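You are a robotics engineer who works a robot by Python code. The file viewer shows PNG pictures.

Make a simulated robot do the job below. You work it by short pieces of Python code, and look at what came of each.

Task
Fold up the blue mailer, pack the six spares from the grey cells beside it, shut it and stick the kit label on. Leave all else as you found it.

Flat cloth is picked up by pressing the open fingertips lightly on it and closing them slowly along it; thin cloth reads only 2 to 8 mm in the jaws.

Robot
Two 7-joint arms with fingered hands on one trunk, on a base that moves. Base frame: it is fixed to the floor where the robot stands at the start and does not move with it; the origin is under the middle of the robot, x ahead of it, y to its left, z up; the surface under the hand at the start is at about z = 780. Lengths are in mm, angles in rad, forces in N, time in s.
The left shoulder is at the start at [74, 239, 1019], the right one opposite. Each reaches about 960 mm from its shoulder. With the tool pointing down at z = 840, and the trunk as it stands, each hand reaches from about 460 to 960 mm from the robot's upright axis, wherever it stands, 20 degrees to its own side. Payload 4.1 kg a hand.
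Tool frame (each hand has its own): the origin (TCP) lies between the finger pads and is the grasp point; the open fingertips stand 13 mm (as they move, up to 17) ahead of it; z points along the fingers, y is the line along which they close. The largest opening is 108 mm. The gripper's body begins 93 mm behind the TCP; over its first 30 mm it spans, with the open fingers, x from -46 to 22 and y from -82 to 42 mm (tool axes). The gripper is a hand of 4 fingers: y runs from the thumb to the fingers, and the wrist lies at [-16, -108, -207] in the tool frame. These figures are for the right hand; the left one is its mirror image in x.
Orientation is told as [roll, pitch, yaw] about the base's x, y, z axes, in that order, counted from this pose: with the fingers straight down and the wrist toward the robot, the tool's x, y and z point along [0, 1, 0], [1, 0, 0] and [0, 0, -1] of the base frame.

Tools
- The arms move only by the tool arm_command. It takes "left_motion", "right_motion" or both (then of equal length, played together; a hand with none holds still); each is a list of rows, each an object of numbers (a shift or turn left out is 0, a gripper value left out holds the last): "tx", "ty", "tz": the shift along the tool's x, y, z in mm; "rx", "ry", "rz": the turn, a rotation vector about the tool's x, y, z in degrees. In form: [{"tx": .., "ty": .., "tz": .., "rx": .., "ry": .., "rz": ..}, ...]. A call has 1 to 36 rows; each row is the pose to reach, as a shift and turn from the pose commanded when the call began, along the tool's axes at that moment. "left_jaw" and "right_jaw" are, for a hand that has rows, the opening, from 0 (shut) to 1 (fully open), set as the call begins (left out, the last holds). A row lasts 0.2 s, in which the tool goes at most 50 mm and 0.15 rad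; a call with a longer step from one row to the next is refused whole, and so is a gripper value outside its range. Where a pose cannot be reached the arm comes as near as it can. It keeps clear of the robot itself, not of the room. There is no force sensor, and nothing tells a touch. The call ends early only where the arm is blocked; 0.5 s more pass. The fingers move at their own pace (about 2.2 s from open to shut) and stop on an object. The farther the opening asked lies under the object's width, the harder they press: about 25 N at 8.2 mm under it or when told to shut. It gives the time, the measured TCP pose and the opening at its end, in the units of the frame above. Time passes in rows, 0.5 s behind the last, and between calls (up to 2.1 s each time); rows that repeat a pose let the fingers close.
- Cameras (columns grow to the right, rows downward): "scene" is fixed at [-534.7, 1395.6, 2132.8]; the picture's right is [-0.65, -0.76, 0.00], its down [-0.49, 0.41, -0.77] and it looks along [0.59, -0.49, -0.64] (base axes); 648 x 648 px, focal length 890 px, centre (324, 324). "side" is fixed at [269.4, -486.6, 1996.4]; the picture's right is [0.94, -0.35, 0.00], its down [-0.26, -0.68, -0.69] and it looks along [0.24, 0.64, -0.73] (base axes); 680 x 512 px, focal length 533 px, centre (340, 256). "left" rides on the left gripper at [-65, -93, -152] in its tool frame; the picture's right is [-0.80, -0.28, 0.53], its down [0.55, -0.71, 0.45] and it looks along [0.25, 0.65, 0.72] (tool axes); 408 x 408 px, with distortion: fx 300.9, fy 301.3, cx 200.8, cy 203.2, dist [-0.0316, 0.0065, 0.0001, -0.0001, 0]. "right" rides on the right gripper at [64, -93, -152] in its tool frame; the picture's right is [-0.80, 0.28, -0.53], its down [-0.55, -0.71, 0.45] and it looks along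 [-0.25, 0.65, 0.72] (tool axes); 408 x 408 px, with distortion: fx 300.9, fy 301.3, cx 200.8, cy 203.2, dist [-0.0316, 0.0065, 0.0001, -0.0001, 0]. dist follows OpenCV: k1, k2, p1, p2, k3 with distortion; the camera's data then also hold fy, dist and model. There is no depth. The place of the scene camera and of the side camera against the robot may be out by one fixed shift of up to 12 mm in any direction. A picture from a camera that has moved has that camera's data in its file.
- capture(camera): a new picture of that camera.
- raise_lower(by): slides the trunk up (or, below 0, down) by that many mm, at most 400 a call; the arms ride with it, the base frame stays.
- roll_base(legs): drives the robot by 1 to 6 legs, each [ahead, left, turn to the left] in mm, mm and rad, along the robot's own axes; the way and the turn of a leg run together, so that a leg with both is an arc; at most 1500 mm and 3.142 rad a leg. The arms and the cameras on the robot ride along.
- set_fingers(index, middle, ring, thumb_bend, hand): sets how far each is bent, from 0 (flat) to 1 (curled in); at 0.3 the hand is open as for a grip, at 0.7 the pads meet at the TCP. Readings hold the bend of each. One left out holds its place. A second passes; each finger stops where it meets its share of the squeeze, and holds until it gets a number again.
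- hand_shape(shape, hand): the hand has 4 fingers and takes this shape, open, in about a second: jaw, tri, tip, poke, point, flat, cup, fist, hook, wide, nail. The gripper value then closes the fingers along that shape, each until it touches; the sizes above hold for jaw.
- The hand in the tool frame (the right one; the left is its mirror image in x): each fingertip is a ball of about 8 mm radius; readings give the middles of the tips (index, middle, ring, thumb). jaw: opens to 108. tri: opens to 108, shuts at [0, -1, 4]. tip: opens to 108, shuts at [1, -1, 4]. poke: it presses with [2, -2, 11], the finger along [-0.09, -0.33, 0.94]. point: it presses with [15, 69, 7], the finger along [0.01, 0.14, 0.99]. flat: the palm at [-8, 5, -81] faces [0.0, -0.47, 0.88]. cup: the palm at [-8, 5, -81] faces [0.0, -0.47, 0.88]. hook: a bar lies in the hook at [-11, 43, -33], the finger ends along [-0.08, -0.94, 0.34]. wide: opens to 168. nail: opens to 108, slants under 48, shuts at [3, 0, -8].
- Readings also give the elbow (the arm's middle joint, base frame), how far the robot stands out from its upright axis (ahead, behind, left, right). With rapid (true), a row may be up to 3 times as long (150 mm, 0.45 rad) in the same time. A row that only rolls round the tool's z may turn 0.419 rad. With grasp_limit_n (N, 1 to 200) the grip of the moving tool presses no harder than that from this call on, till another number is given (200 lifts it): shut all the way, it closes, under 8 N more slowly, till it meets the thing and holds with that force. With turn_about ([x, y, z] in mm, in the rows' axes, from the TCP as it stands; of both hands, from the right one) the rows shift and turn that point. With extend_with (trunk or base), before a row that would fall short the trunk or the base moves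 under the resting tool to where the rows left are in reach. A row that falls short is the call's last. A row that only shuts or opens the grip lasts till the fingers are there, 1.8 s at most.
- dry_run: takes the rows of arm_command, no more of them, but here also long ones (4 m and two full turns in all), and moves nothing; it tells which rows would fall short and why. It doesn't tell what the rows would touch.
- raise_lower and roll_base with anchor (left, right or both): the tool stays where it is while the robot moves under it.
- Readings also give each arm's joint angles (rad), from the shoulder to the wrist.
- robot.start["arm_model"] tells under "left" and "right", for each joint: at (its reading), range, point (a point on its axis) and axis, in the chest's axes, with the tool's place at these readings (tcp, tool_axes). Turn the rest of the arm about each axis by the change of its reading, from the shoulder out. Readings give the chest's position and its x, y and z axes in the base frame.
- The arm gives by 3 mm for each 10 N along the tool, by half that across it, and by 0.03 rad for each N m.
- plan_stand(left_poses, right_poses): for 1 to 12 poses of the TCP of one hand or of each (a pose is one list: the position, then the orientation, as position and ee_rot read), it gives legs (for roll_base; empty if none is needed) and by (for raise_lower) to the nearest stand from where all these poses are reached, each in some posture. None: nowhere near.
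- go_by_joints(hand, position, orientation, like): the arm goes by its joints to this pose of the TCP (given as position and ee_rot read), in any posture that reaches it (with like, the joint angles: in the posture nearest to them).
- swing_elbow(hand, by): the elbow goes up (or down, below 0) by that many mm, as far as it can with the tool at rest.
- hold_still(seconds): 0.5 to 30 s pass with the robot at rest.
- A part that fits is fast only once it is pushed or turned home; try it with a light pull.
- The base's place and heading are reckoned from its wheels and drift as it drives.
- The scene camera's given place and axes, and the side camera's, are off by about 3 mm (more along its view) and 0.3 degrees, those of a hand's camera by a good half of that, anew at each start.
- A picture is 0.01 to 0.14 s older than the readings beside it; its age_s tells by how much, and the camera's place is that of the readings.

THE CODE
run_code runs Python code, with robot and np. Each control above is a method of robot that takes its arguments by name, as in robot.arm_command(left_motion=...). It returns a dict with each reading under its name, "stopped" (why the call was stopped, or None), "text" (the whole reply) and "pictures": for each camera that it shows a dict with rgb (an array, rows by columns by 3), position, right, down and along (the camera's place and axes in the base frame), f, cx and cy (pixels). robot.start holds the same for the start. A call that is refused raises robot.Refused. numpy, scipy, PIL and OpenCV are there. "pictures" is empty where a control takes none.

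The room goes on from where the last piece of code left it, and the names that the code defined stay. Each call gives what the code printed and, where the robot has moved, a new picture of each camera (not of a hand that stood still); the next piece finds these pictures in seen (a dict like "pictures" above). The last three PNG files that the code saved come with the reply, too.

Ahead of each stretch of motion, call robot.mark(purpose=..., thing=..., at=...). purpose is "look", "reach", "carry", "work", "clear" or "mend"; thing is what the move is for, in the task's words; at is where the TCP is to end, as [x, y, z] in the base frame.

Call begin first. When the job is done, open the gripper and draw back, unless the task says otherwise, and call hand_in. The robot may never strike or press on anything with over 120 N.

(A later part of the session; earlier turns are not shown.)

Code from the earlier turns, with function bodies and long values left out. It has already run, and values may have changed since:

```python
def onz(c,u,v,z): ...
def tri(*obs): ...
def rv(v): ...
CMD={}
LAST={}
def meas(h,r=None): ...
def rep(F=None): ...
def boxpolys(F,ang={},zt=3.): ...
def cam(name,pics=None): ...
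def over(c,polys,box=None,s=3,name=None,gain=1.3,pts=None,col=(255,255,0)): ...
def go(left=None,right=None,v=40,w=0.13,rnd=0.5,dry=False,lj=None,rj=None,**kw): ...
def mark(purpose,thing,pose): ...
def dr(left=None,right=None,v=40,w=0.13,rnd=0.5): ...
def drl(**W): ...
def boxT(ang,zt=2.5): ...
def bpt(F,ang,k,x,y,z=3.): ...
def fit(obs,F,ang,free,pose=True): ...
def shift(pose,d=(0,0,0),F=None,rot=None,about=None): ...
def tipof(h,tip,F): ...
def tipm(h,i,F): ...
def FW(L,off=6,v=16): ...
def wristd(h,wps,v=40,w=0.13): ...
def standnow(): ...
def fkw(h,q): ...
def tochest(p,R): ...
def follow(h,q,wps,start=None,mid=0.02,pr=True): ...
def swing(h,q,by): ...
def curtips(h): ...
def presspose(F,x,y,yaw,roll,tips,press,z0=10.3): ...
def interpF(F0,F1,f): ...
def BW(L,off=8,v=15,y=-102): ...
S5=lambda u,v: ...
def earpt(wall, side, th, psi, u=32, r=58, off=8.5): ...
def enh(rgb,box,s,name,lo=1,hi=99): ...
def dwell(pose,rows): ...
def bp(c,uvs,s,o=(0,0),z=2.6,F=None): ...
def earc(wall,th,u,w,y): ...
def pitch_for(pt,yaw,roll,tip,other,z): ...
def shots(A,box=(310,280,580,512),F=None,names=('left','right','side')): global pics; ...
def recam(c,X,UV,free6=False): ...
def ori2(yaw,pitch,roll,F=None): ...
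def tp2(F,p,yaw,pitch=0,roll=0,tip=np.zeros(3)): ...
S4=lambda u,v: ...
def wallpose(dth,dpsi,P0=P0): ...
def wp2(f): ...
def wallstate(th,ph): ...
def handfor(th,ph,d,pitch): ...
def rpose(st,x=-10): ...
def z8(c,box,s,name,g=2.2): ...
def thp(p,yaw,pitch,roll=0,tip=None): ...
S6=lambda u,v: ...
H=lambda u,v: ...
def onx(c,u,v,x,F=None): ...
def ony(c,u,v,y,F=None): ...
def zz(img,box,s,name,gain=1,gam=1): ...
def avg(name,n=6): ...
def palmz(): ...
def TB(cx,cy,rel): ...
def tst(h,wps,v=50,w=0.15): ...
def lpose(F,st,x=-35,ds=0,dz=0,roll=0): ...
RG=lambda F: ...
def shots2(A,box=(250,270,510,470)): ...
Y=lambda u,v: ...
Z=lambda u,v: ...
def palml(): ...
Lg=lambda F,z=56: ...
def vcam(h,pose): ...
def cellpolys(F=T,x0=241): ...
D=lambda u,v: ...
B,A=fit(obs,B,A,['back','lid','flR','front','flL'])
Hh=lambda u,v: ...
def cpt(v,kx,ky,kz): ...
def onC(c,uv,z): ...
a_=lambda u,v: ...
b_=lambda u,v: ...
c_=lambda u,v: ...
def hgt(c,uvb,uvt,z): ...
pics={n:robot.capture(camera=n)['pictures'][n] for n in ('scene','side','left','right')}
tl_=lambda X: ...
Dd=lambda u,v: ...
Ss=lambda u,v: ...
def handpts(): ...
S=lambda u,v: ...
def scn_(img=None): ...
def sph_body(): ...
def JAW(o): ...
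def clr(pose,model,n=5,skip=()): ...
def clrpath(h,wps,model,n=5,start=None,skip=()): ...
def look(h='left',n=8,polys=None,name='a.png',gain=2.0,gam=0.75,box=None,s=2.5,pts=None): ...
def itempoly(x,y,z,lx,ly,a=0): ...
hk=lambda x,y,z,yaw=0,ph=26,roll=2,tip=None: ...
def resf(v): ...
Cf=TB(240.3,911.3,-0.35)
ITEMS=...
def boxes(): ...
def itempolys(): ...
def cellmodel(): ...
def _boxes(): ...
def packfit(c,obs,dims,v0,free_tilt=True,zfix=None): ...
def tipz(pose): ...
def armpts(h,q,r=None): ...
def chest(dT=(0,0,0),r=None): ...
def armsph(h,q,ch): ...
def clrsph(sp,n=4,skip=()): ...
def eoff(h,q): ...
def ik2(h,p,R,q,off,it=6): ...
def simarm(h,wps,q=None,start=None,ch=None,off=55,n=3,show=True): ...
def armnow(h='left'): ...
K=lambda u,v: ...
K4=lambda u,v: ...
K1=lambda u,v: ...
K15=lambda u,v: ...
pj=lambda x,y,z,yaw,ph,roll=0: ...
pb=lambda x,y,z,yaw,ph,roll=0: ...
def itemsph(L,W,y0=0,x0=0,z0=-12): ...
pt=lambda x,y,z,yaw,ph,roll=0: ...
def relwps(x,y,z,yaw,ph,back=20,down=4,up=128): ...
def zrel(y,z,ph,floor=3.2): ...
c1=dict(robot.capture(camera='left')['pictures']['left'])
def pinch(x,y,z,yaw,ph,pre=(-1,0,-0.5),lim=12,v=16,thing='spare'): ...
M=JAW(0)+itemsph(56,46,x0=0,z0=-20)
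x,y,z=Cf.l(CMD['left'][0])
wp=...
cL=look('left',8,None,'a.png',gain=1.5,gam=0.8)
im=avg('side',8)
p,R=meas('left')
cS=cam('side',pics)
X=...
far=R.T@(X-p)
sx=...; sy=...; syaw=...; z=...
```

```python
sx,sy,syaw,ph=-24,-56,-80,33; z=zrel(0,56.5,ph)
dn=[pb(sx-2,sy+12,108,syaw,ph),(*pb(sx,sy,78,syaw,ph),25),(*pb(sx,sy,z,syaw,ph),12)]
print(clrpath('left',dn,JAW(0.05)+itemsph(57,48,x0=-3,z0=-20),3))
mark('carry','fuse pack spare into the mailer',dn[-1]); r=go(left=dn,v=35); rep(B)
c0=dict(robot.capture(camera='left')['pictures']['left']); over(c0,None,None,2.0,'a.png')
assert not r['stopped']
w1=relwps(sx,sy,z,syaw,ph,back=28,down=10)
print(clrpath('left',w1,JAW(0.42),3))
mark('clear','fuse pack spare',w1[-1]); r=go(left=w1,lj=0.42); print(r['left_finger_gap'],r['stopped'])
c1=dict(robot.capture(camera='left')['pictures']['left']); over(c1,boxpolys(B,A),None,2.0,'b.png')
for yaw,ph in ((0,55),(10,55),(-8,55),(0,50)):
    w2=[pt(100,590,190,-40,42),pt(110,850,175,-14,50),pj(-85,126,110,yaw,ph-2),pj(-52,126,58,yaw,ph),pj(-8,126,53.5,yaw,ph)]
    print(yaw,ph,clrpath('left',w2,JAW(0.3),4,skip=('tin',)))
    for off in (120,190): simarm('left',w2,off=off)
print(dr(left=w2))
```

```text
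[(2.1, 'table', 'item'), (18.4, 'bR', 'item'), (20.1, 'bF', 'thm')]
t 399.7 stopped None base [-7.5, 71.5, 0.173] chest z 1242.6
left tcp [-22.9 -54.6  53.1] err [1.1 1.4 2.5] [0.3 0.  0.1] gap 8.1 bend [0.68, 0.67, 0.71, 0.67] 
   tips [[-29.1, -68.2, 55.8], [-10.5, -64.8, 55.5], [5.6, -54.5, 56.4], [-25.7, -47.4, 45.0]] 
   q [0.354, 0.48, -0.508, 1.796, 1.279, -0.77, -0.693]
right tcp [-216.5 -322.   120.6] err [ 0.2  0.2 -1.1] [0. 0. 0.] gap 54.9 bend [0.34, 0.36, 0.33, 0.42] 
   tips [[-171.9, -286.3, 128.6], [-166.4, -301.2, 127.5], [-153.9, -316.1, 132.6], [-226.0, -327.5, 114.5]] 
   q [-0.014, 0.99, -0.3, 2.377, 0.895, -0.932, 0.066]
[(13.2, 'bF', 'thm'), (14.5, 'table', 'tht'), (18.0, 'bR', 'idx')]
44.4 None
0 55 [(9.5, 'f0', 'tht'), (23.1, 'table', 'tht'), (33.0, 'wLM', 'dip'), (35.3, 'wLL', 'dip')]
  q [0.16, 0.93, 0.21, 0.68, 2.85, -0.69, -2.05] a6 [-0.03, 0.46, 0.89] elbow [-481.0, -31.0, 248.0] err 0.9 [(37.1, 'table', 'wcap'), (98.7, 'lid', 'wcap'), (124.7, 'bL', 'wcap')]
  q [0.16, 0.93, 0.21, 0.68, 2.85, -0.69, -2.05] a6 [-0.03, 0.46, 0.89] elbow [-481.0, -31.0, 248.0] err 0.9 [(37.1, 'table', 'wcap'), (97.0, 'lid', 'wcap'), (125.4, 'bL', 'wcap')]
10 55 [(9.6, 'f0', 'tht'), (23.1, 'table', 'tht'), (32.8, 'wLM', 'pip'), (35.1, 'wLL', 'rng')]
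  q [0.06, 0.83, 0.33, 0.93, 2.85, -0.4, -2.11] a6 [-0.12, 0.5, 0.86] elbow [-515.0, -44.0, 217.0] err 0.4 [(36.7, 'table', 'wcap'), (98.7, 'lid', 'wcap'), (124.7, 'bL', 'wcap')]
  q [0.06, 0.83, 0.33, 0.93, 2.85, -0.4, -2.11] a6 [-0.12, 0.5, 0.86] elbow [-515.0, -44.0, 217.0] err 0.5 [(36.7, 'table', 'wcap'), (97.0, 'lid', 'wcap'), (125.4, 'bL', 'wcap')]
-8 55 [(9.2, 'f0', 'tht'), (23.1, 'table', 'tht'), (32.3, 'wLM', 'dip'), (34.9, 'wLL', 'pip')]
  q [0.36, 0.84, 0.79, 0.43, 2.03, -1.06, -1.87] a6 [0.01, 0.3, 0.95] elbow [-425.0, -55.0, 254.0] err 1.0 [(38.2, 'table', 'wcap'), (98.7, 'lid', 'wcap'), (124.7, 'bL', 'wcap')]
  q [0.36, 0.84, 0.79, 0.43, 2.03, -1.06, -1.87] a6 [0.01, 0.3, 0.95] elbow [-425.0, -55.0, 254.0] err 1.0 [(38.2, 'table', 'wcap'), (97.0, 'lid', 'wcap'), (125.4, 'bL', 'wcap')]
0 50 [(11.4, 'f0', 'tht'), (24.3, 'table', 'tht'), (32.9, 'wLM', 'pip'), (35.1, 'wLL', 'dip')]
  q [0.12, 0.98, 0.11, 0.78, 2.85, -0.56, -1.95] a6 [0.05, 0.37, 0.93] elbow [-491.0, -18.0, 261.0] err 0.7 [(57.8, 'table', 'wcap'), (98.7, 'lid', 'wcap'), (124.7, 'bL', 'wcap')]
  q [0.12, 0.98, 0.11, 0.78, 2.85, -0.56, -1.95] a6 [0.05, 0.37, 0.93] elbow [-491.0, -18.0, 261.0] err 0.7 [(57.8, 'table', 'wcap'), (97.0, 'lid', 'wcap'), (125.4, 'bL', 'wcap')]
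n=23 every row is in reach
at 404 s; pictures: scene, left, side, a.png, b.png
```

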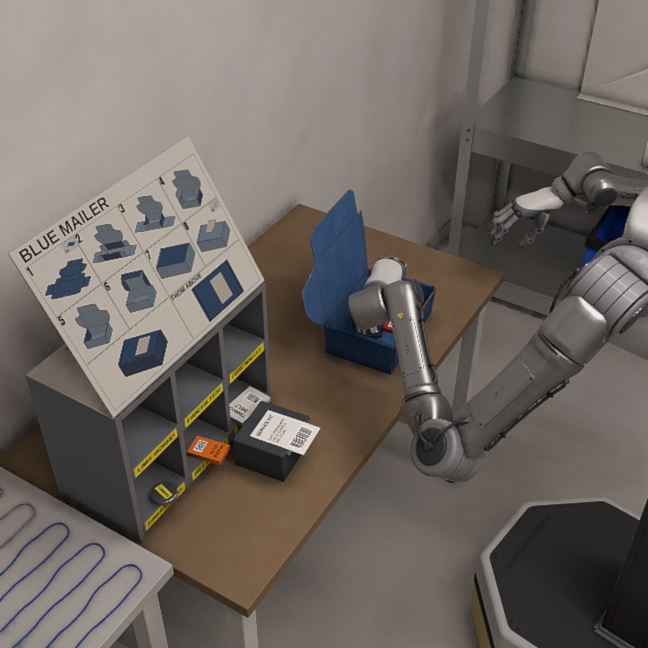

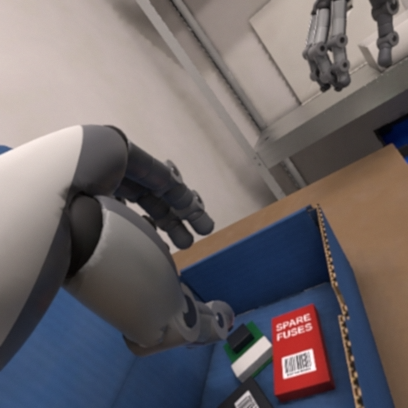

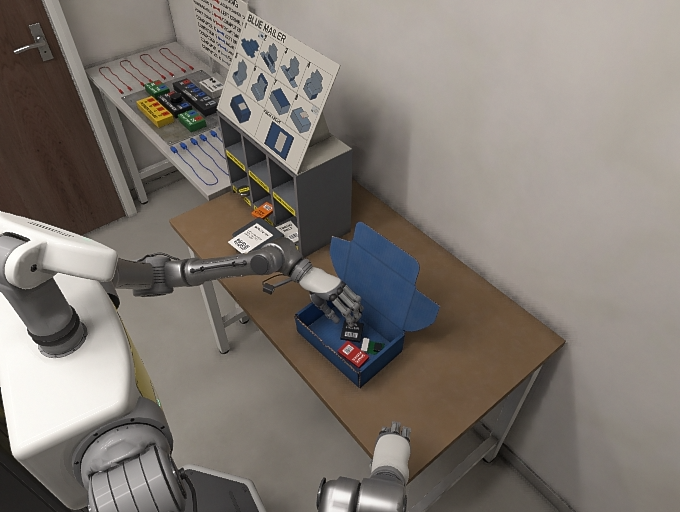

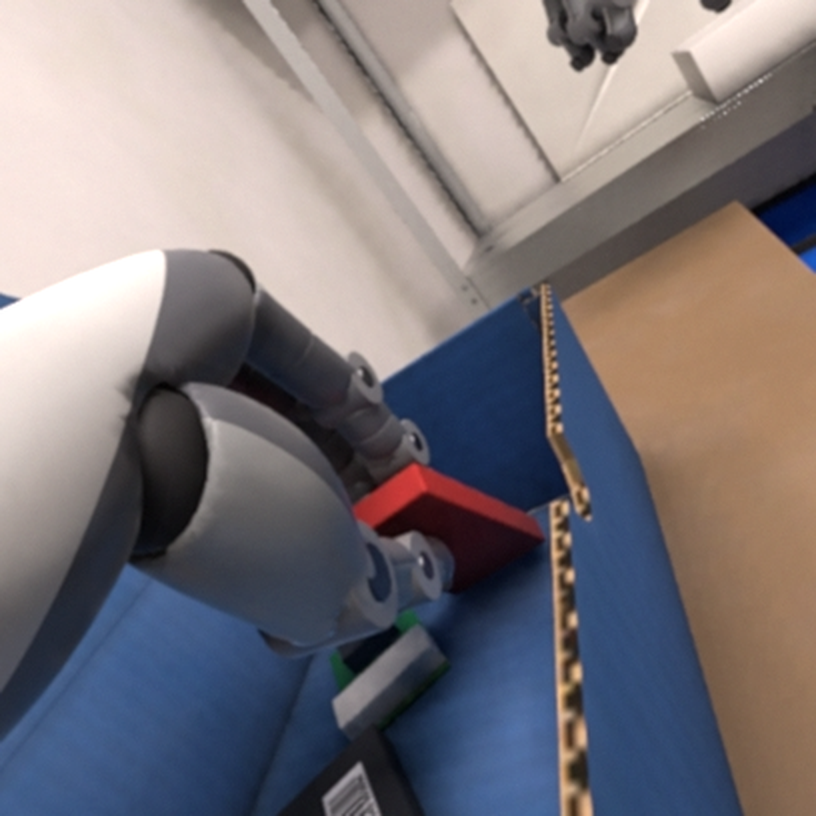

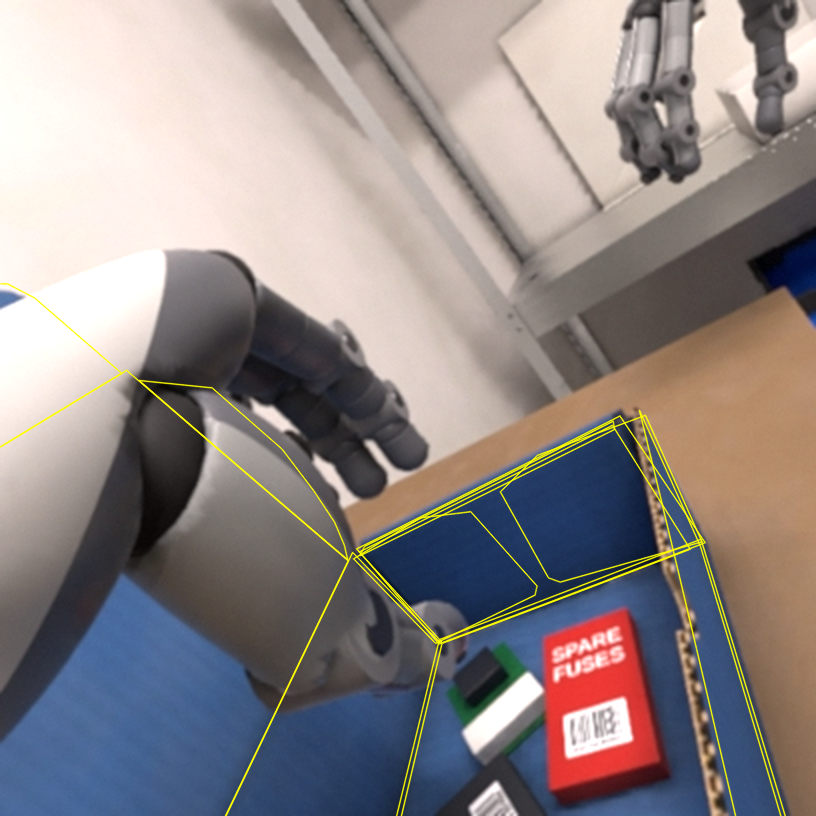

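```python
w2=[pt(100,590,190,-40,42),pt(115,850,185,-8,50),pj(-78,112,125,10,53)]
print(clrpath('left',w2,JAW(0.3),3))
mark('reach','screw tin spare',pj(-8,126,53.5,10,55)); r=go(left=w2,v=45,lj=0.3); rep(Cf); armnow()
cL=look('left',8,{**cellmodel(),**itempolys()},'a.png',gain=2.2)
w3=[pj(-50,119,58,10,55),pj(-8,126,53.5,10,55)]
o=eoff('left',np.array(LAST['r']['left_joint angles']))
for off in (o-40,o,o+15): simarm('left',w3,off=off)
print(dr(left=w3))
```

```text
[(44.3, 'bF', 'tht'), (45.5, 'bL', 'tht'), (53.1, 'f1', 'idx')]
t 408.4 stopped None base [-7.5, 71.5, 0.173] chest z 1243.3
left tcp [-75.4 114.5 125.4] err [2.6 2.5 0.4] [ 0.1 -0.1 -0.1] gap 35.0 bend [0.58, 0.58, 0.58, 0.57] 
   tips [[-57.0, 110.2, 142.4], [-59.5, 128.1, 141.8], [-66.0, 145.0, 144.9], [-87.3, 113.1, 104.3]] 
   q [-0.202, 0.693, 0.447, 1.6, 1.222, -0.136, -0.501]
right tcp [-268.9 -876.3  121.1] err [-0.1  2.6 -0.6] [0. 0. 0.] gap 54.9 bend [0.34, 0.36, 0.33, 0.42] 
   tips [[-227.9, -836.6, 129.1], [-221.0, -850.9, 128.0], [-207.2, -864.6, 133.1], [-277.8, -882.7, 115.0]] 
   q [-0.01, 0.988, -0.302, 2.374, 0.897, -0.932, 0.065]
arm [(134.7, 'table', 'wcap'), (163.4, 'label', 'fore'), (174.4, 'disp', 'fore')] off 156 a6 [ 0.15 -0.87  0.48]
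  q [0.05, 0.83, 0.33, 0.94, 2.85, -0.39, -2.11] a6 [-0.12, 0.5, 0.86] elbow [-516.0, -42.0, 216.0] err 0.1 [(36.7, 'table', 'wcap'), (129.3, 'disp', 'wcap'), (137.9, 'label', 'wcap')]
  q [0.08, 1.08, -0.48, 1.12, 1.48, 0.58, -0.2] a6 [0.16, -0.97, 0.2] elbow [-506.0, -4.0, 273.0] err 0.0 [(43.9, 'table', 'wcap'), (76.7, 'disp', 'fend'), (78.5, 'label', 'fend')]
  q [0.05, 1.0, -0.33, 1.11, 1.32, 0.5, -0.17] a6 [0.17, -0.97, 0.17] elbow [-515.0, -15.0, 252.0] err 0.0 [(45.4, 'table', 'wcap'), (75.7, 'disp', 'fend'), (78.3, 'label', 'fend')]
n=6 every row is in reach
at 408 s; pictures: scene, left, side, a.png
```

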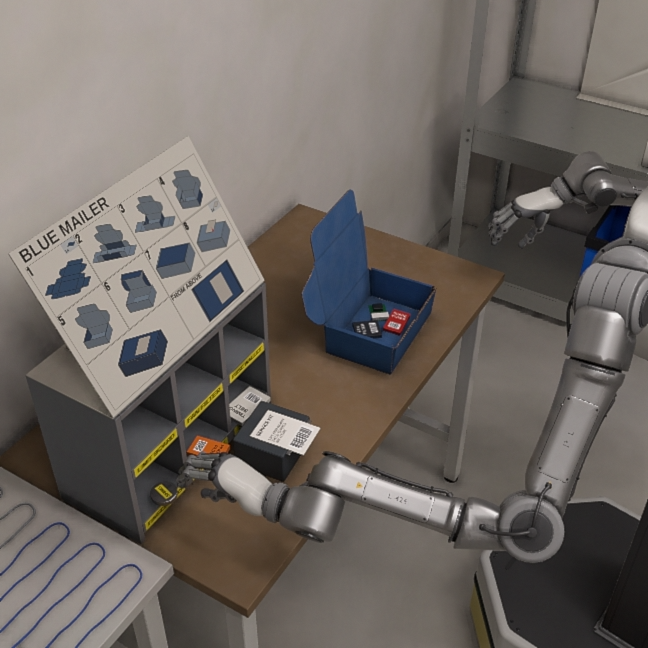

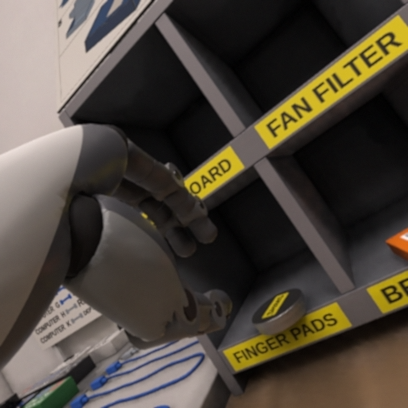

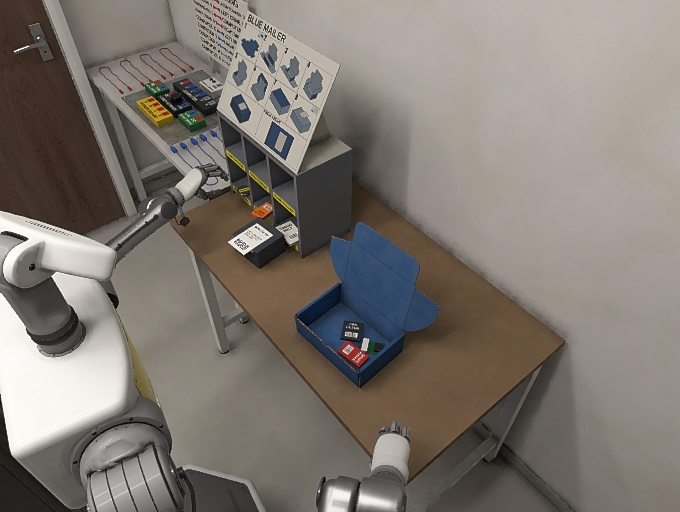

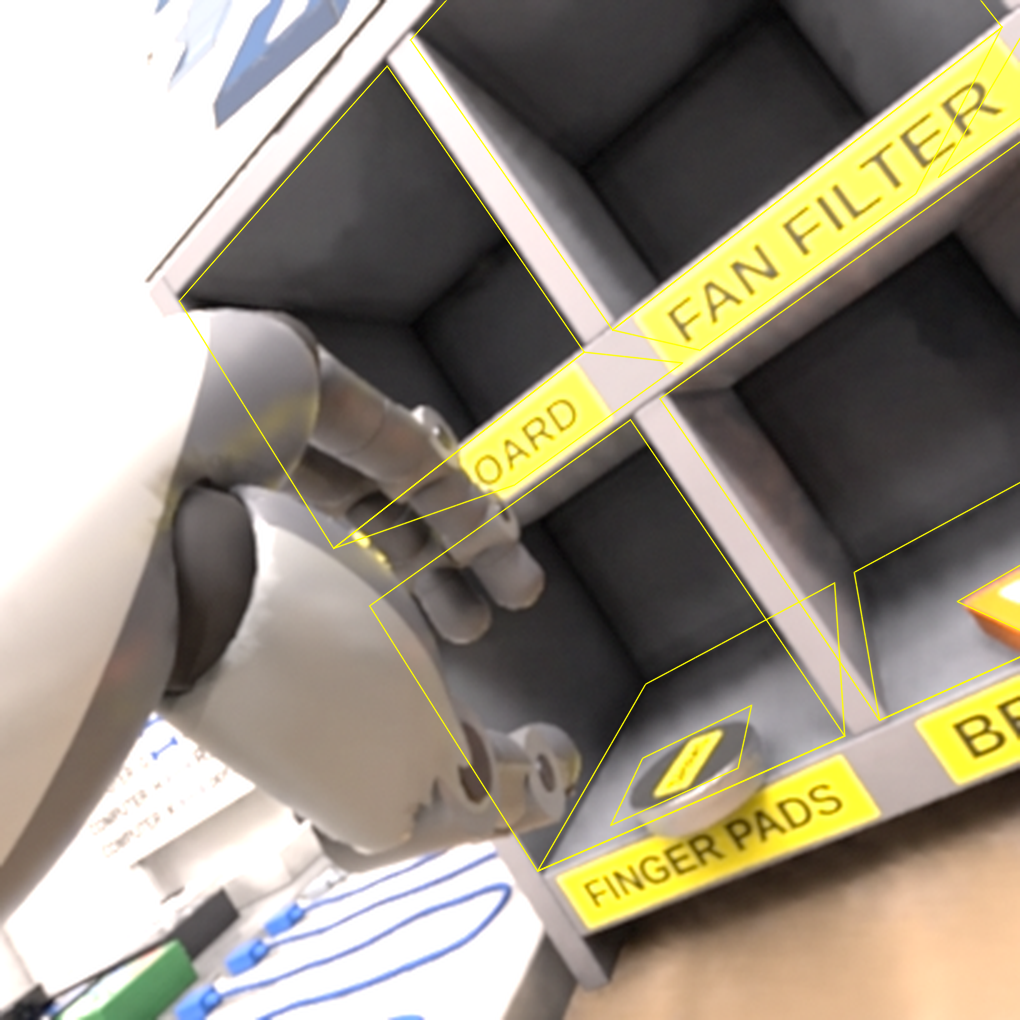

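```python
def pinch(x,y,z,yaw,ph,via=[],pre=(-1,0,-0.5),lim=12,v=14,vv=30,roll=0):
    G=pj(x+pre[0],y+pre[1],z+pre[2],yaw,ph,roll)
    r=go(left=via+[(*G,v)],v=vv); assert not r['stopped']
    e=Cf.l(meas('left')[0])-Cf.l(G[0]); print('err',e.round(1)); assert np.abs(e).max()<4.5
    G2=pj(*(np.array([x,y,z])-0.8*e),yaw,ph,roll)
    r=go(left=[(*G2,max(np.linalg.norm(G2[0]-G[0]),0.01)/1.5),dwell(G2,3)],lj=0,grasp_limit_n=lim,rnd=0); rep(Cf); return r
G=pj(-6,126,55,10,55); print(clr(G,JAW(0.3),3),clr(G,JAW(0.11),3))
print(clrpath('left',[pj(-42,120,57,10,55),(*G,14)],JAW(0.3),3))
r=pinch(-6,126,55,10,55,via=[pj(-42,120,56,10,55)]); armnow()
cL=look('left',8,None,'a.png',gain=2.4,box=(150,190,310,340),s=6)
```

```text
[(5.9, 'tin', 'tht'), (7.6, 'f0', 'tht'), (24.6, 'table', 'tht')] [(-2.5, 'tin', 'tht'), (1.5, 'f0', 'tht'), (32.5, 'wLM', 'pip')]
[(5.8, 'tin', 'tht'), (7.6, 'f0', 'tht'), (24.6, 'table', 'tht')]
err [ 1.1 -0.2  1. ]
t 413.5 stopped None base [-7.5, 71.5, 0.173] chest z 1243.8
left tcp [ -5.  127.3  59. ] err [1.9 1.2 4.8] [ 0.2 -0.6 -0. ] gap 15.2 bend [0.67, 0.66, 0.7, 0.64] 
   tips [[6.5, 120.4, 68.1], [4.3, 139.0, 68.2], [-6.5, 156.2, 65.5], [-10.0, 125.5, 46.7]] 
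   q [0.028, 0.951, -0.213, 1.119, 1.19, 0.445, -0.131]
right tcp [-269.2 -876.7  120.9] err [-0.3  2.2 -0.8] [0. 0. 0.] gap 54.9 bend [0.34, 0.36, 0.33, 0.42] 
   tips [[-228.1, -837.0, 128.9], [-221.2, -851.3, 127.8], [-207.4, -865.0, 132.9], [-278.1, -883.0, 114.8]] 
   q [-0.012, 0.988, -0.304, 2.374, 0.895, -0.932, 0.065]
arm [(51.1, 'table', 'wcap'), (76.0, 'disp', 'fend'), (78.8, 'label', 'fend')] off 132 a6 [ 0.17 -0.98  0.13]
at 413 s; pictures: scene, left, side, a.png
```

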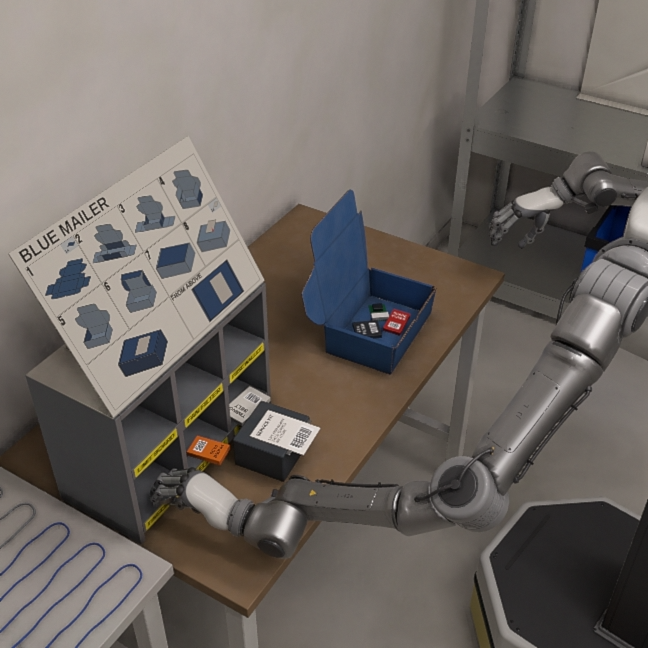

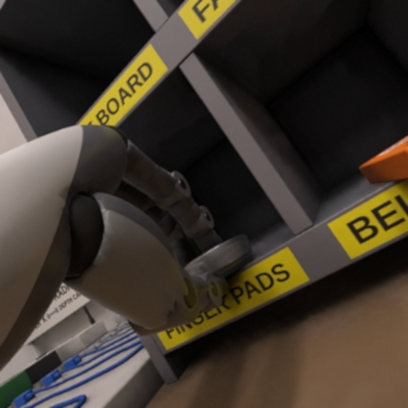

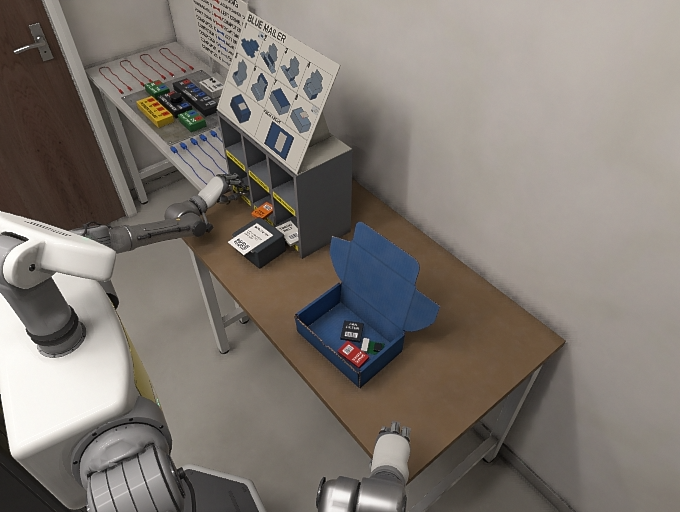

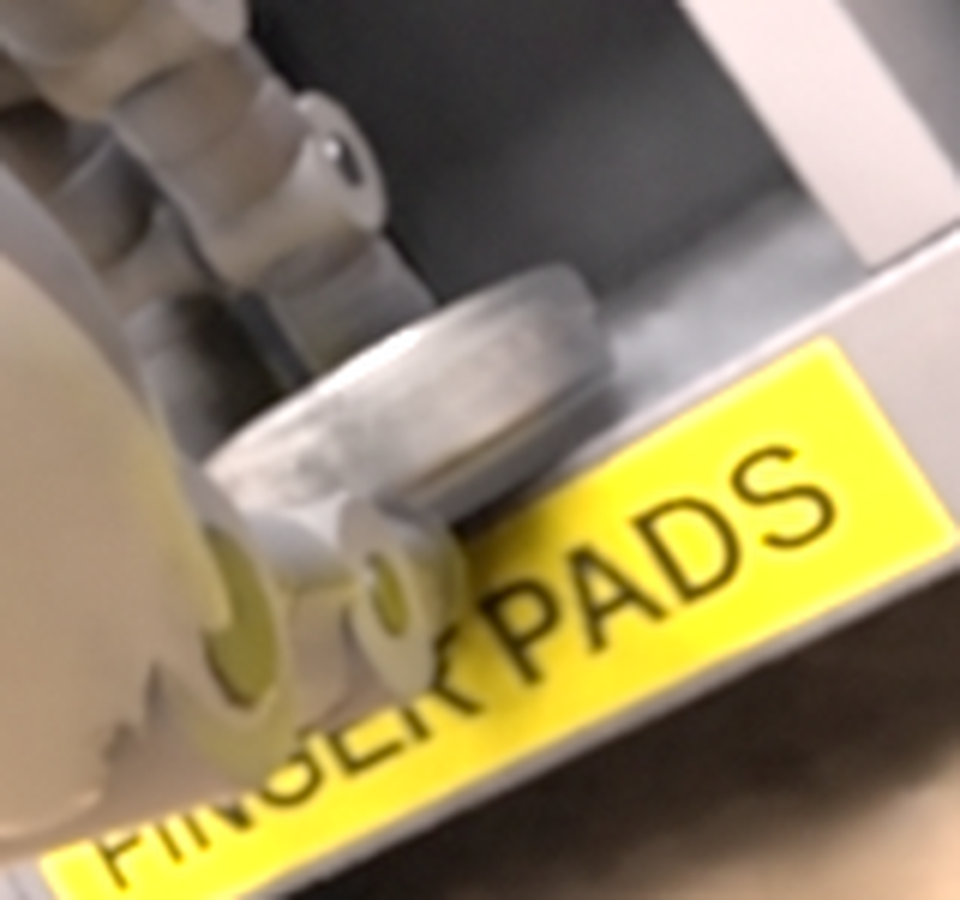

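```python
print([B.l(onz(c1,uv[0]/2,uv[1]/2,793)).round()[:2].tolist() for uv in ((545,637),(627,607),(660,762),(552,787))])
ITEMS.pop('tin',None)
M=JAW(0.1)+itemsph(40,48,x0=0,z0=-10)
x,y,z=Cf.l(CMD['left'][0])
sx,sy,syaw=-22,-48,-78
wp=[(*pj(x-3,y,z+18,10,55),8),(*pj(-62,y-8,112,10,54),24),pj(-100,70,165,5,52),pt(112,830,190,-10,49),pt(105,590,190,-40,42),pb(sx-4,sy+35,128,syaw+3,38)]
print(clrpath('left',wp,M,5))
for off in (132,170): simarm('left',wp,off=off)
mark('carry','screw tin spare into the mailer',pb(sx,sy,45,syaw,38))
r=go(left=wp,v=42); rep(B); armnow()
cL=look('left',8,None,'a.png',gain=1.5,gam=0.8)
im=avg('side',8); zz(im,(290,270,410,390),8,'b.png',1.3,0.8)
```

```text
[[-1.0, -81.0], [-43.0, -81.0], [-48.0, -7.0], [-7.0, -7.0]]
[(-16.9, 'f0', 'item'), (27.9, 'wLM', 'item'), (29.6, 'table', 'item'), (34.5, 'f1', 'pip'), (36.2, 'wLL', 'rng')]
  q [0.27, 0.42, -0.21, 1.59, -1.6, 0.9, 2.05] a6 [0.35, 0.37, -0.86] elbow [-450.0, -200.0, 135.0] err 0.0 [(46.3, 'table', 'wcap'), (75.2, 'disp', 'fend'), (78.0, 'label', 'fend')]
  q [1.53, 0.92, -2.24, 2.01, 1.87, 0.72, -0.4] a6 [-0.83, -0.41, 0.37] elbow [-237.0, -176.0, 513.0] err 0.0 [(45.9, 'table', 'wcap'), (75.5, 'disp', 'fend'), (78.1, 'label', 'fend')]
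t 419.7 stopped None base [-7.5, 71.5, 0.173] chest z 1243.3
left tcp [-26.2 -13.9 125.8] err [-0.2 -0.9 -2.2] [ 0.3 -0.1  0.1] gap 9.6 bend [0.69, 0.69, 0.71, 0.65] 
   tips [[-31.7, -25.8, 128.3], [-14.2, -21.1, 129.5], [1.5, -10.4, 128.9], [-29.3, -5.7, 115.7]] 
   q [0.26, 0.518, -0.36, 2.012, 1.225, -0.801, -0.553]
right tcp [-216.6 -322.   121.2] err [ 0.1  0.2 -0.5] [0. 0. 0.] gap 54.9 bend [0.34, 0.36, 0.33, 0.42] 
   tips [[-172.1, -286.4, 129.2], [-166.6, -301.2, 128.1], [-154.0, -316.1, 133.2], [-226.1, -327.6, 115.1]] 
   q [-0.014, 0.99, -0.302, 2.377, 0.895, -0.932, 0.065]
arm [(105.1, 'lid', 'wcap'), (115.2, 'bL', 'wcap'), (118.8, 'bF', 'wcap')] off 163 a6 [-0.75 -0.43  0.5 ]
at 420 s; pictures: scene, left, side, a.png, b.png
```

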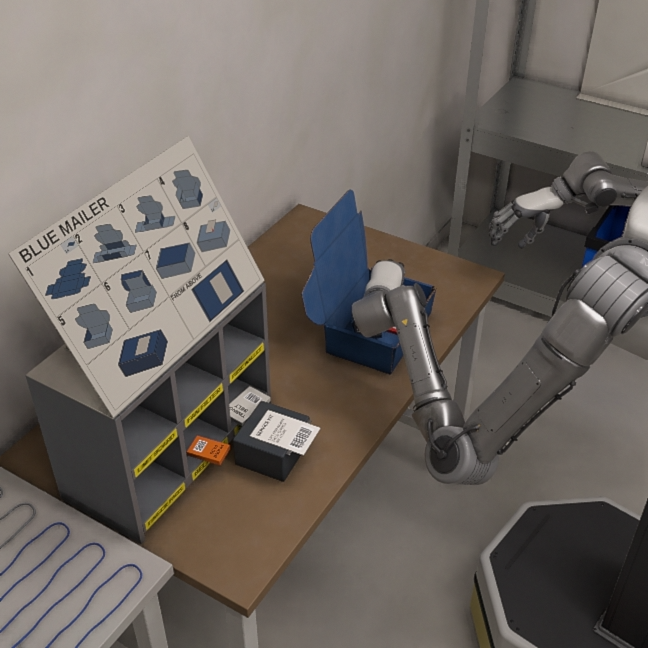

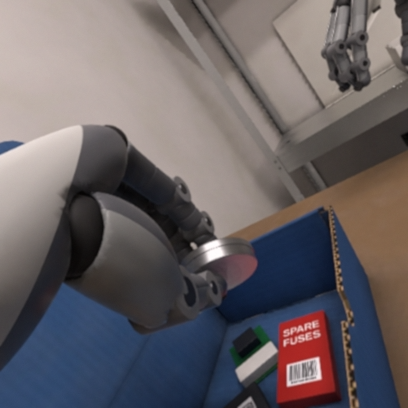

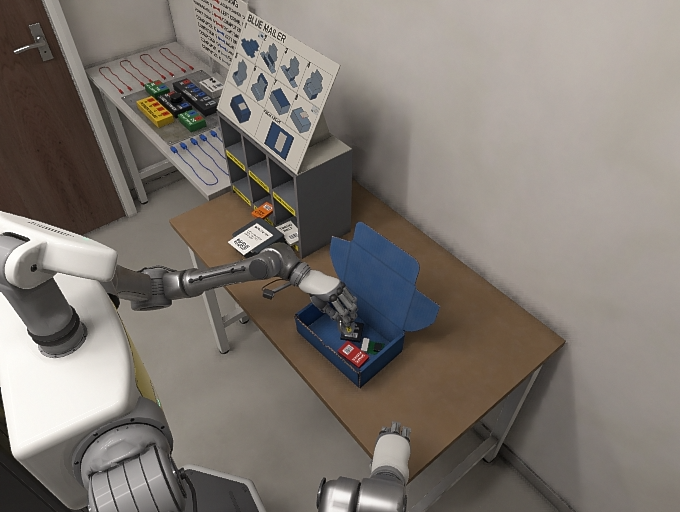

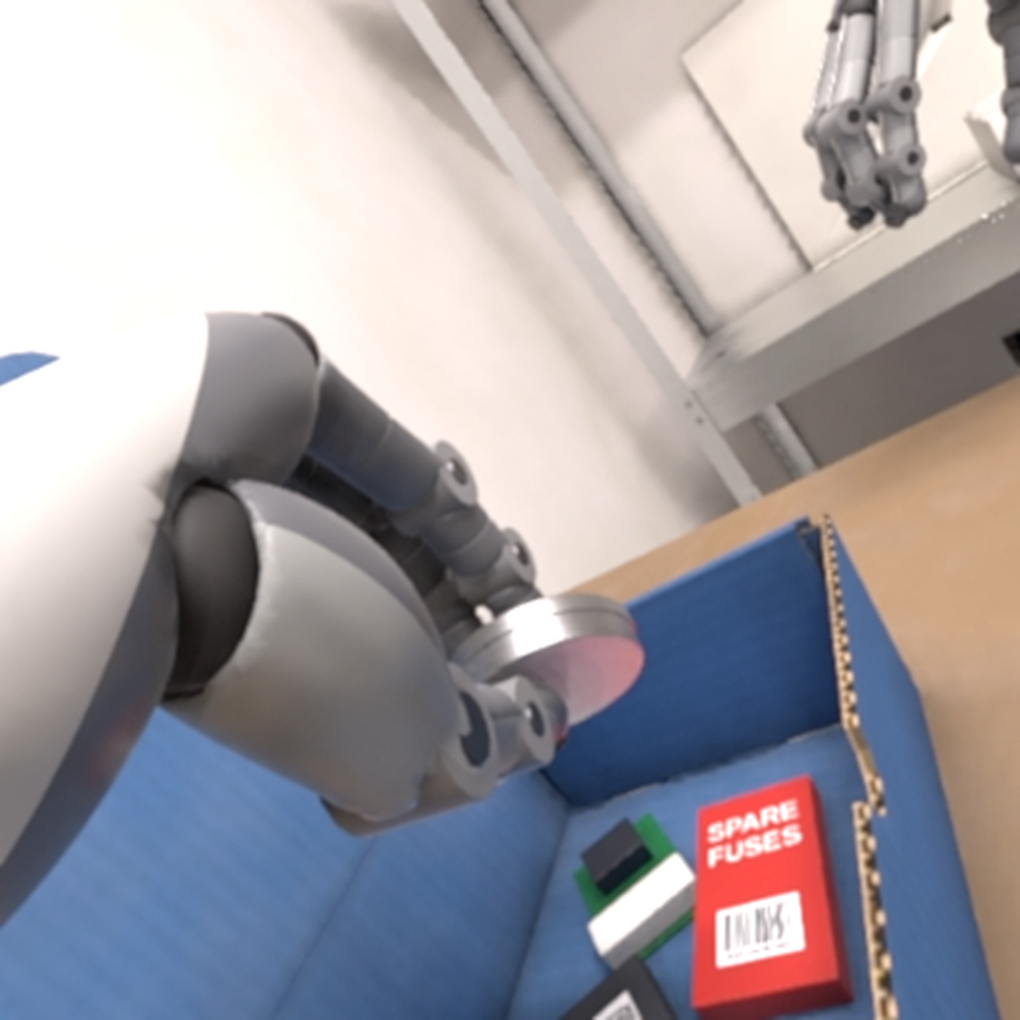

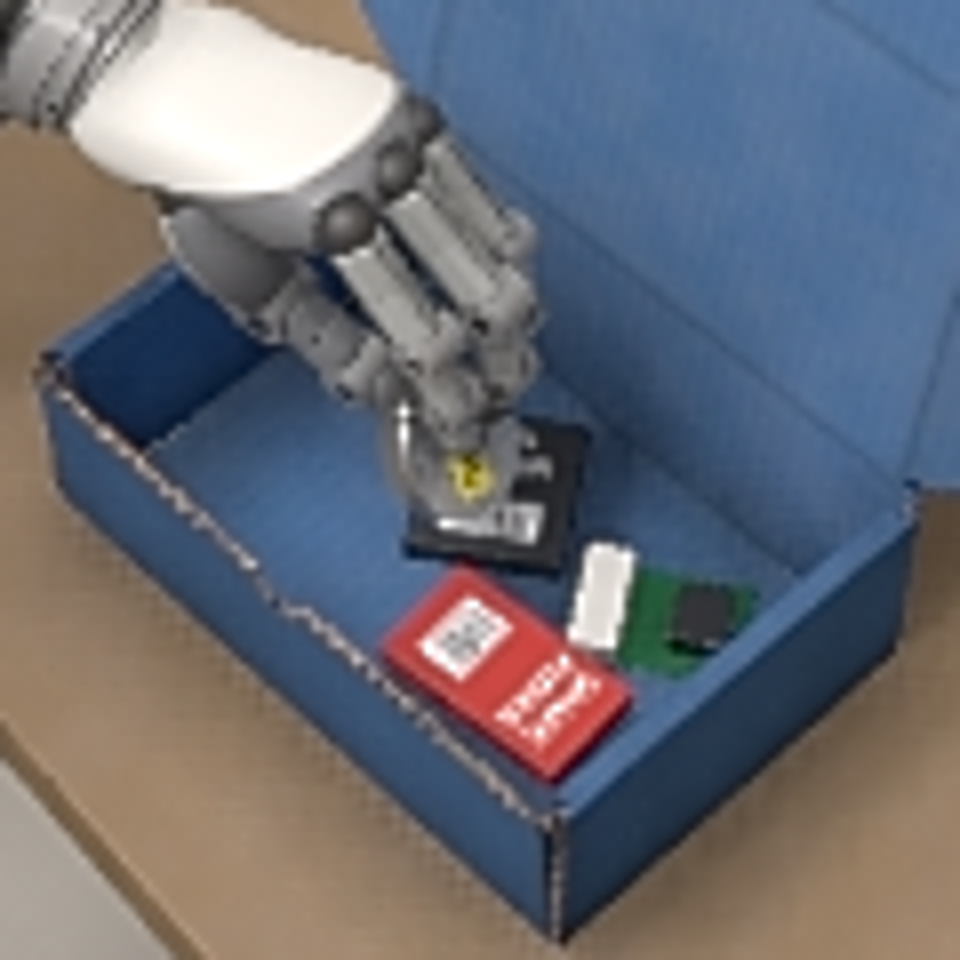

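```python
p,R=meas('left'); cS=cam('side',pics)
def disc(c,ax,y,r=24):
    Q=rv([np.radians(ax),0,0]); return np.array([p+R@(np.array(c)+Q@np.array([r*np.cos(t),y,r*np.sin(t)])) for t in np.linspace(0,2*np.pi,40)])
c=(-6,0,13); P={'a':disc(c,-6,-6),'b':disc(c,-6,6)}
d=dict(cL); d['rgb']=np.clip(cL['rgb']*1.4,0,255); over(d,P,(170,220,290,320),8,'a.png')
cS=dict(cS); cS['rgb']=im; over(cS,P,(320,305,380,355),14,'b.png')
for sx,sy,syaw,ph in ((-20,-46,-80,37),(-20,-46,-84,39)):
    z=zrel(-3.5,37,ph,13.2); Pz=pb(sx,sy,z,syaw,ph)
    print((sx,sy,syaw,ph),round(z,1),B.l(Pz[0]+Pz[1]@[-6,-3.5,37]).round(),clr(Pz,JAW(0.1),2),clrpath('left',relwps(sx,sy,z,syaw,ph,back=16,down=4),JAW(0.42),2,start=Pz))
```

```text
(-20, -46, -80, 37) 44.9 [-23. -66.  13.] [(12.8, 'bL', 'hous'), (21.1, 'bF', 'cam')] [(7.6, 'bL', 'ring'), (12.2, 'table', 'tht')]
(-20, -46, -84, 39) 44.2 [-24. -67.  13.] [(6.6, 'bL', 'hous'), (8.5, 'bF', 'cam')] [(1.7, 'bL', 'ring'), (8.5, 'bF', 'cam')]
at 420 s; pictures: a.png, b.png
```

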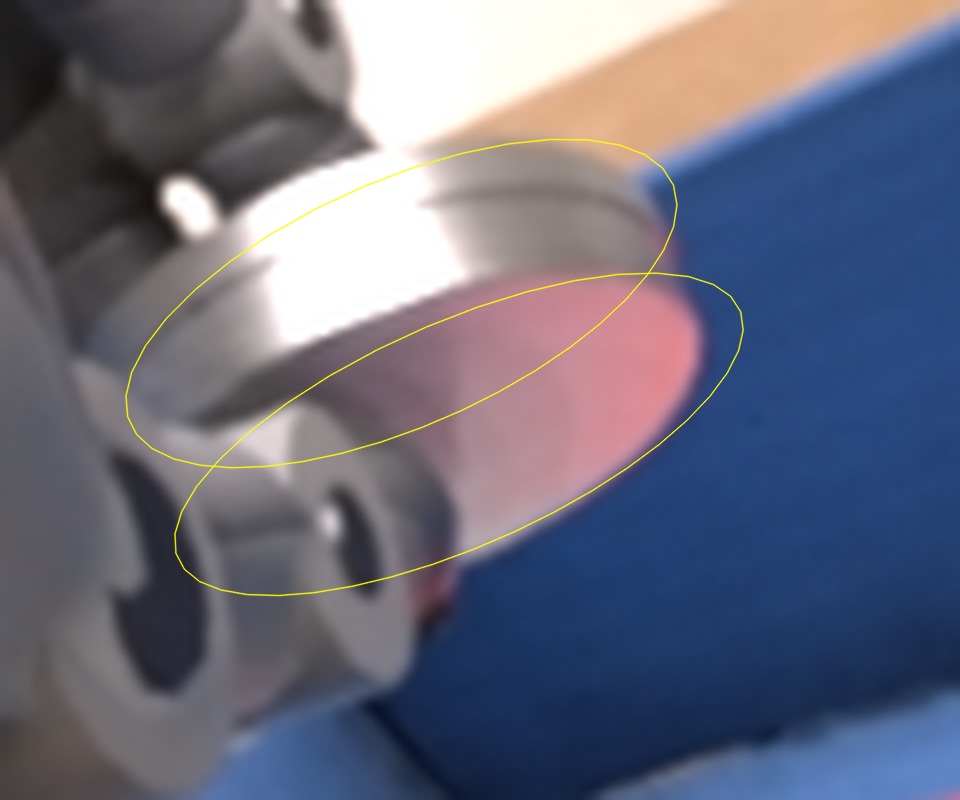

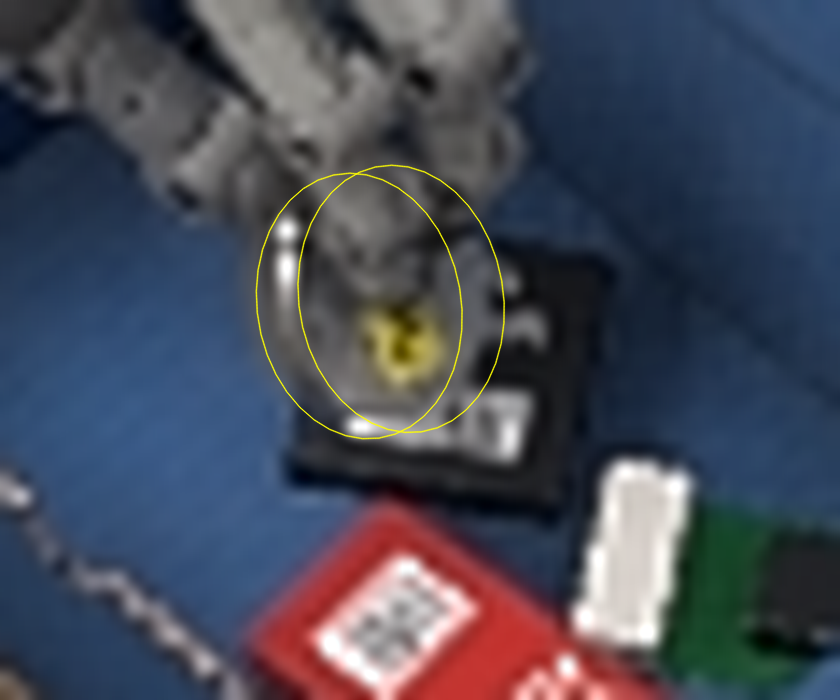

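```python
sx,sy,syaw,ph=-20,-48,-80,36; z=43
dn=[pb(sx-2,sy+12,102,syaw,ph),(*pb(sx,sy,72,syaw,ph),25),(*pb(sx,sy,z,syaw,ph),12)]
print(clrpath('left',dn,JAW(0.1),3))
mark('carry','screw tin spare into the mailer',dn[-1]); r=go(left=dn,v=35); rep(B)
c0=dict(robot.capture(camera='left')['pictures']['left']); over(c0,None,None,2.0,'a.png')
assert not r['stopped']
w1=relwps(sx,sy,z,syaw,ph,back=19,down=-0.5)
print(clrpath('left',w1,JAW(0.38),3))
mark('clear','screw tin spare',w1[-1]); r=go(left=w1,lj=0.38); print(r['left_finger_gap'],r['stopped'])
c1=dict(robot.capture(camera='left')['pictures']['left']); over(c1,boxpolys(B,A),None,2.0,'b.png')
for yaw in (-15,-20,-25,-30):
  for ph in (45,50,55):
    G=pj(-8,-3,55.5,yaw,ph); print(yaw,ph,clr(G,JAW(0.33),4,skip=()),clr(G,JAW(0.12),2,skip=('orange',)))
```

```text
[(13.7, 'bL', 'hous'), (21.8, 'bF', 'cam'), (24.1, 'table', 'tht')]
t 421.8 stopped None base [-7.5, 71.5, 0.173] chest z 1243.4
left tcp [-18.7 -47.7  42.9] err [ 1.3  0.3 -0.1] [0.3 0.1 0.1] gap 9.2 bend [0.69, 0.69, 0.71, 0.65] 
   tips [[-25.1, -59.2, 45.0], [-7.3, -56.1, 46.2], [9.2, -46.8, 45.7], [-20.8, -38.8, 32.1]] 
   q [0.326, 0.457, -0.452, 1.752, 1.382, -0.771, -0.831]
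right tcp [-216.8 -322.2  121.1] err [-0.1  0.  -0.6] [0. 0. 0.] gap 54.9 bend [0.34, 0.36, 0.33, 0.42] 
   tips [[-172.2, -286.5, 129.1], [-166.7, -301.3, 128.0], [-154.2, -316.3, 133.1], [-226.3, -327.7, 115.0]] 
   q [-0.014, 0.99, -0.302, 2.377, 0.895, -0.932, 0.065]
[(12.0, 'bL', 'ring'), (15.2, 'table', 'tht'), (18.2, 'bF', 'thm')]
42.5 None
-15 45 [(-2.3, 'orange', 'thi'), (13.3, 'f0', 'tht'), (26.4, 'table', 'tht'), (27.7, 'wLM', 'pip')] [(6.0, 'f0', 'tht'), (26.8, 'wLM', 'pip')]
-15 50 [(-1.3, 'orange', 'thi'), (11.5, 'f0', 'tht'), (25.0, 'table', 'tht'), (26.6, 'wLM', 'pip')] [(4.9, 'f0', 'tht'), (26.3, 'wLM', 'pip')]
-15 55 [(0.4, 'orange', 'thi'), (9.6, 'f0', 'tht'), (23.8, 'table', 'tht'), (26.2, 'wLM', 'pip')] [(3.7, 'f0', 'tht'), (26.3, 'wLM', 'pip')]
-20 45 [(-3.6, 'orange', 'thi'), (12.8, 'f0', 'tht'), (25.8, 'wLM', 'mcp'), (26.4, 'table', 'tht')] [(5.8, 'f0', 'tht'), (25.8, 'wLM', 'mcp')]
-20 50 [(-2.3, 'orange', 'thi'), (11.0, 'f0', 'tht'), (25.0, 'table', 'tht'), (26.9, 'wLM', 'pip')] [(4.7, 'f0', 'tht'), (25.9, 'wLM', 'pip')]
-20 55 [(-0.2, 'orange', 'thi'), (9.1, 'f0', 'tht'), (23.8, 'table', 'tht'), (25.7, 'wLM', 'pip')] [(3.5, 'f0', 'tht'), (25.3, 'wLM', 'pip')]
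-25 45 [(-5.0, 'orange', 'thi'), (12.1, 'f0', 'tht'), (21.1, 'wLM', 'mcp'), (26.4, 'table', 'tht')] [(5.5, 'f0', 'tht'), (21.1, 'wLM', 'mcp')]
-25 50 [(-3.1, 'orange', 'thi'), (10.3, 'f0', 'tht'), (25.0, 'table', 'tht'), (25.4, 'wLM', 'mcp')] [(4.5, 'f0', 'tht'), (25.4, 'wLM', 'mcp')]
-25 55 [(-0.6, 'orange', 'thi'), (8.5, 'f0', 'tht'), (23.8, 'table', 'tht'), (25.5, 'wLM', 'pip')] [(3.3, 'f0', 'tht'), (24.6, 'wLM', 'pip')]
-30 45 [(-5.1, 'orange', 'thi'), (11.3, 'f0', 'tht'), (16.5, 'wLM', 'mcp'), (25.1, 'f1', 'mcp')] [(5.2, 'f0', 'tht'), (16.5, 'wLM', 'mcp')]
-30 50 [(-3.2, 'orange', 'thi'), (9.6, 'f0', 'tht'), (20.3, 'wLM', 'mcp'), (25.0, 'table', 'tht')] [(4.1, 'f0', 'tht'), (20.3, 'wLM', 'mcp')]
-30 55 [(-0.6, 'orange', 'thi'), (7.9, 'f0', 'tht'), (23.8, 'table', 'tht'), (24.6, 'wLM', 'mcp')] [(3.1, 'f0', 'tht'), (24.4, 'wLM', 'pip')]
at 426 s; pictures: scene, left, side, a.png, b.png
```

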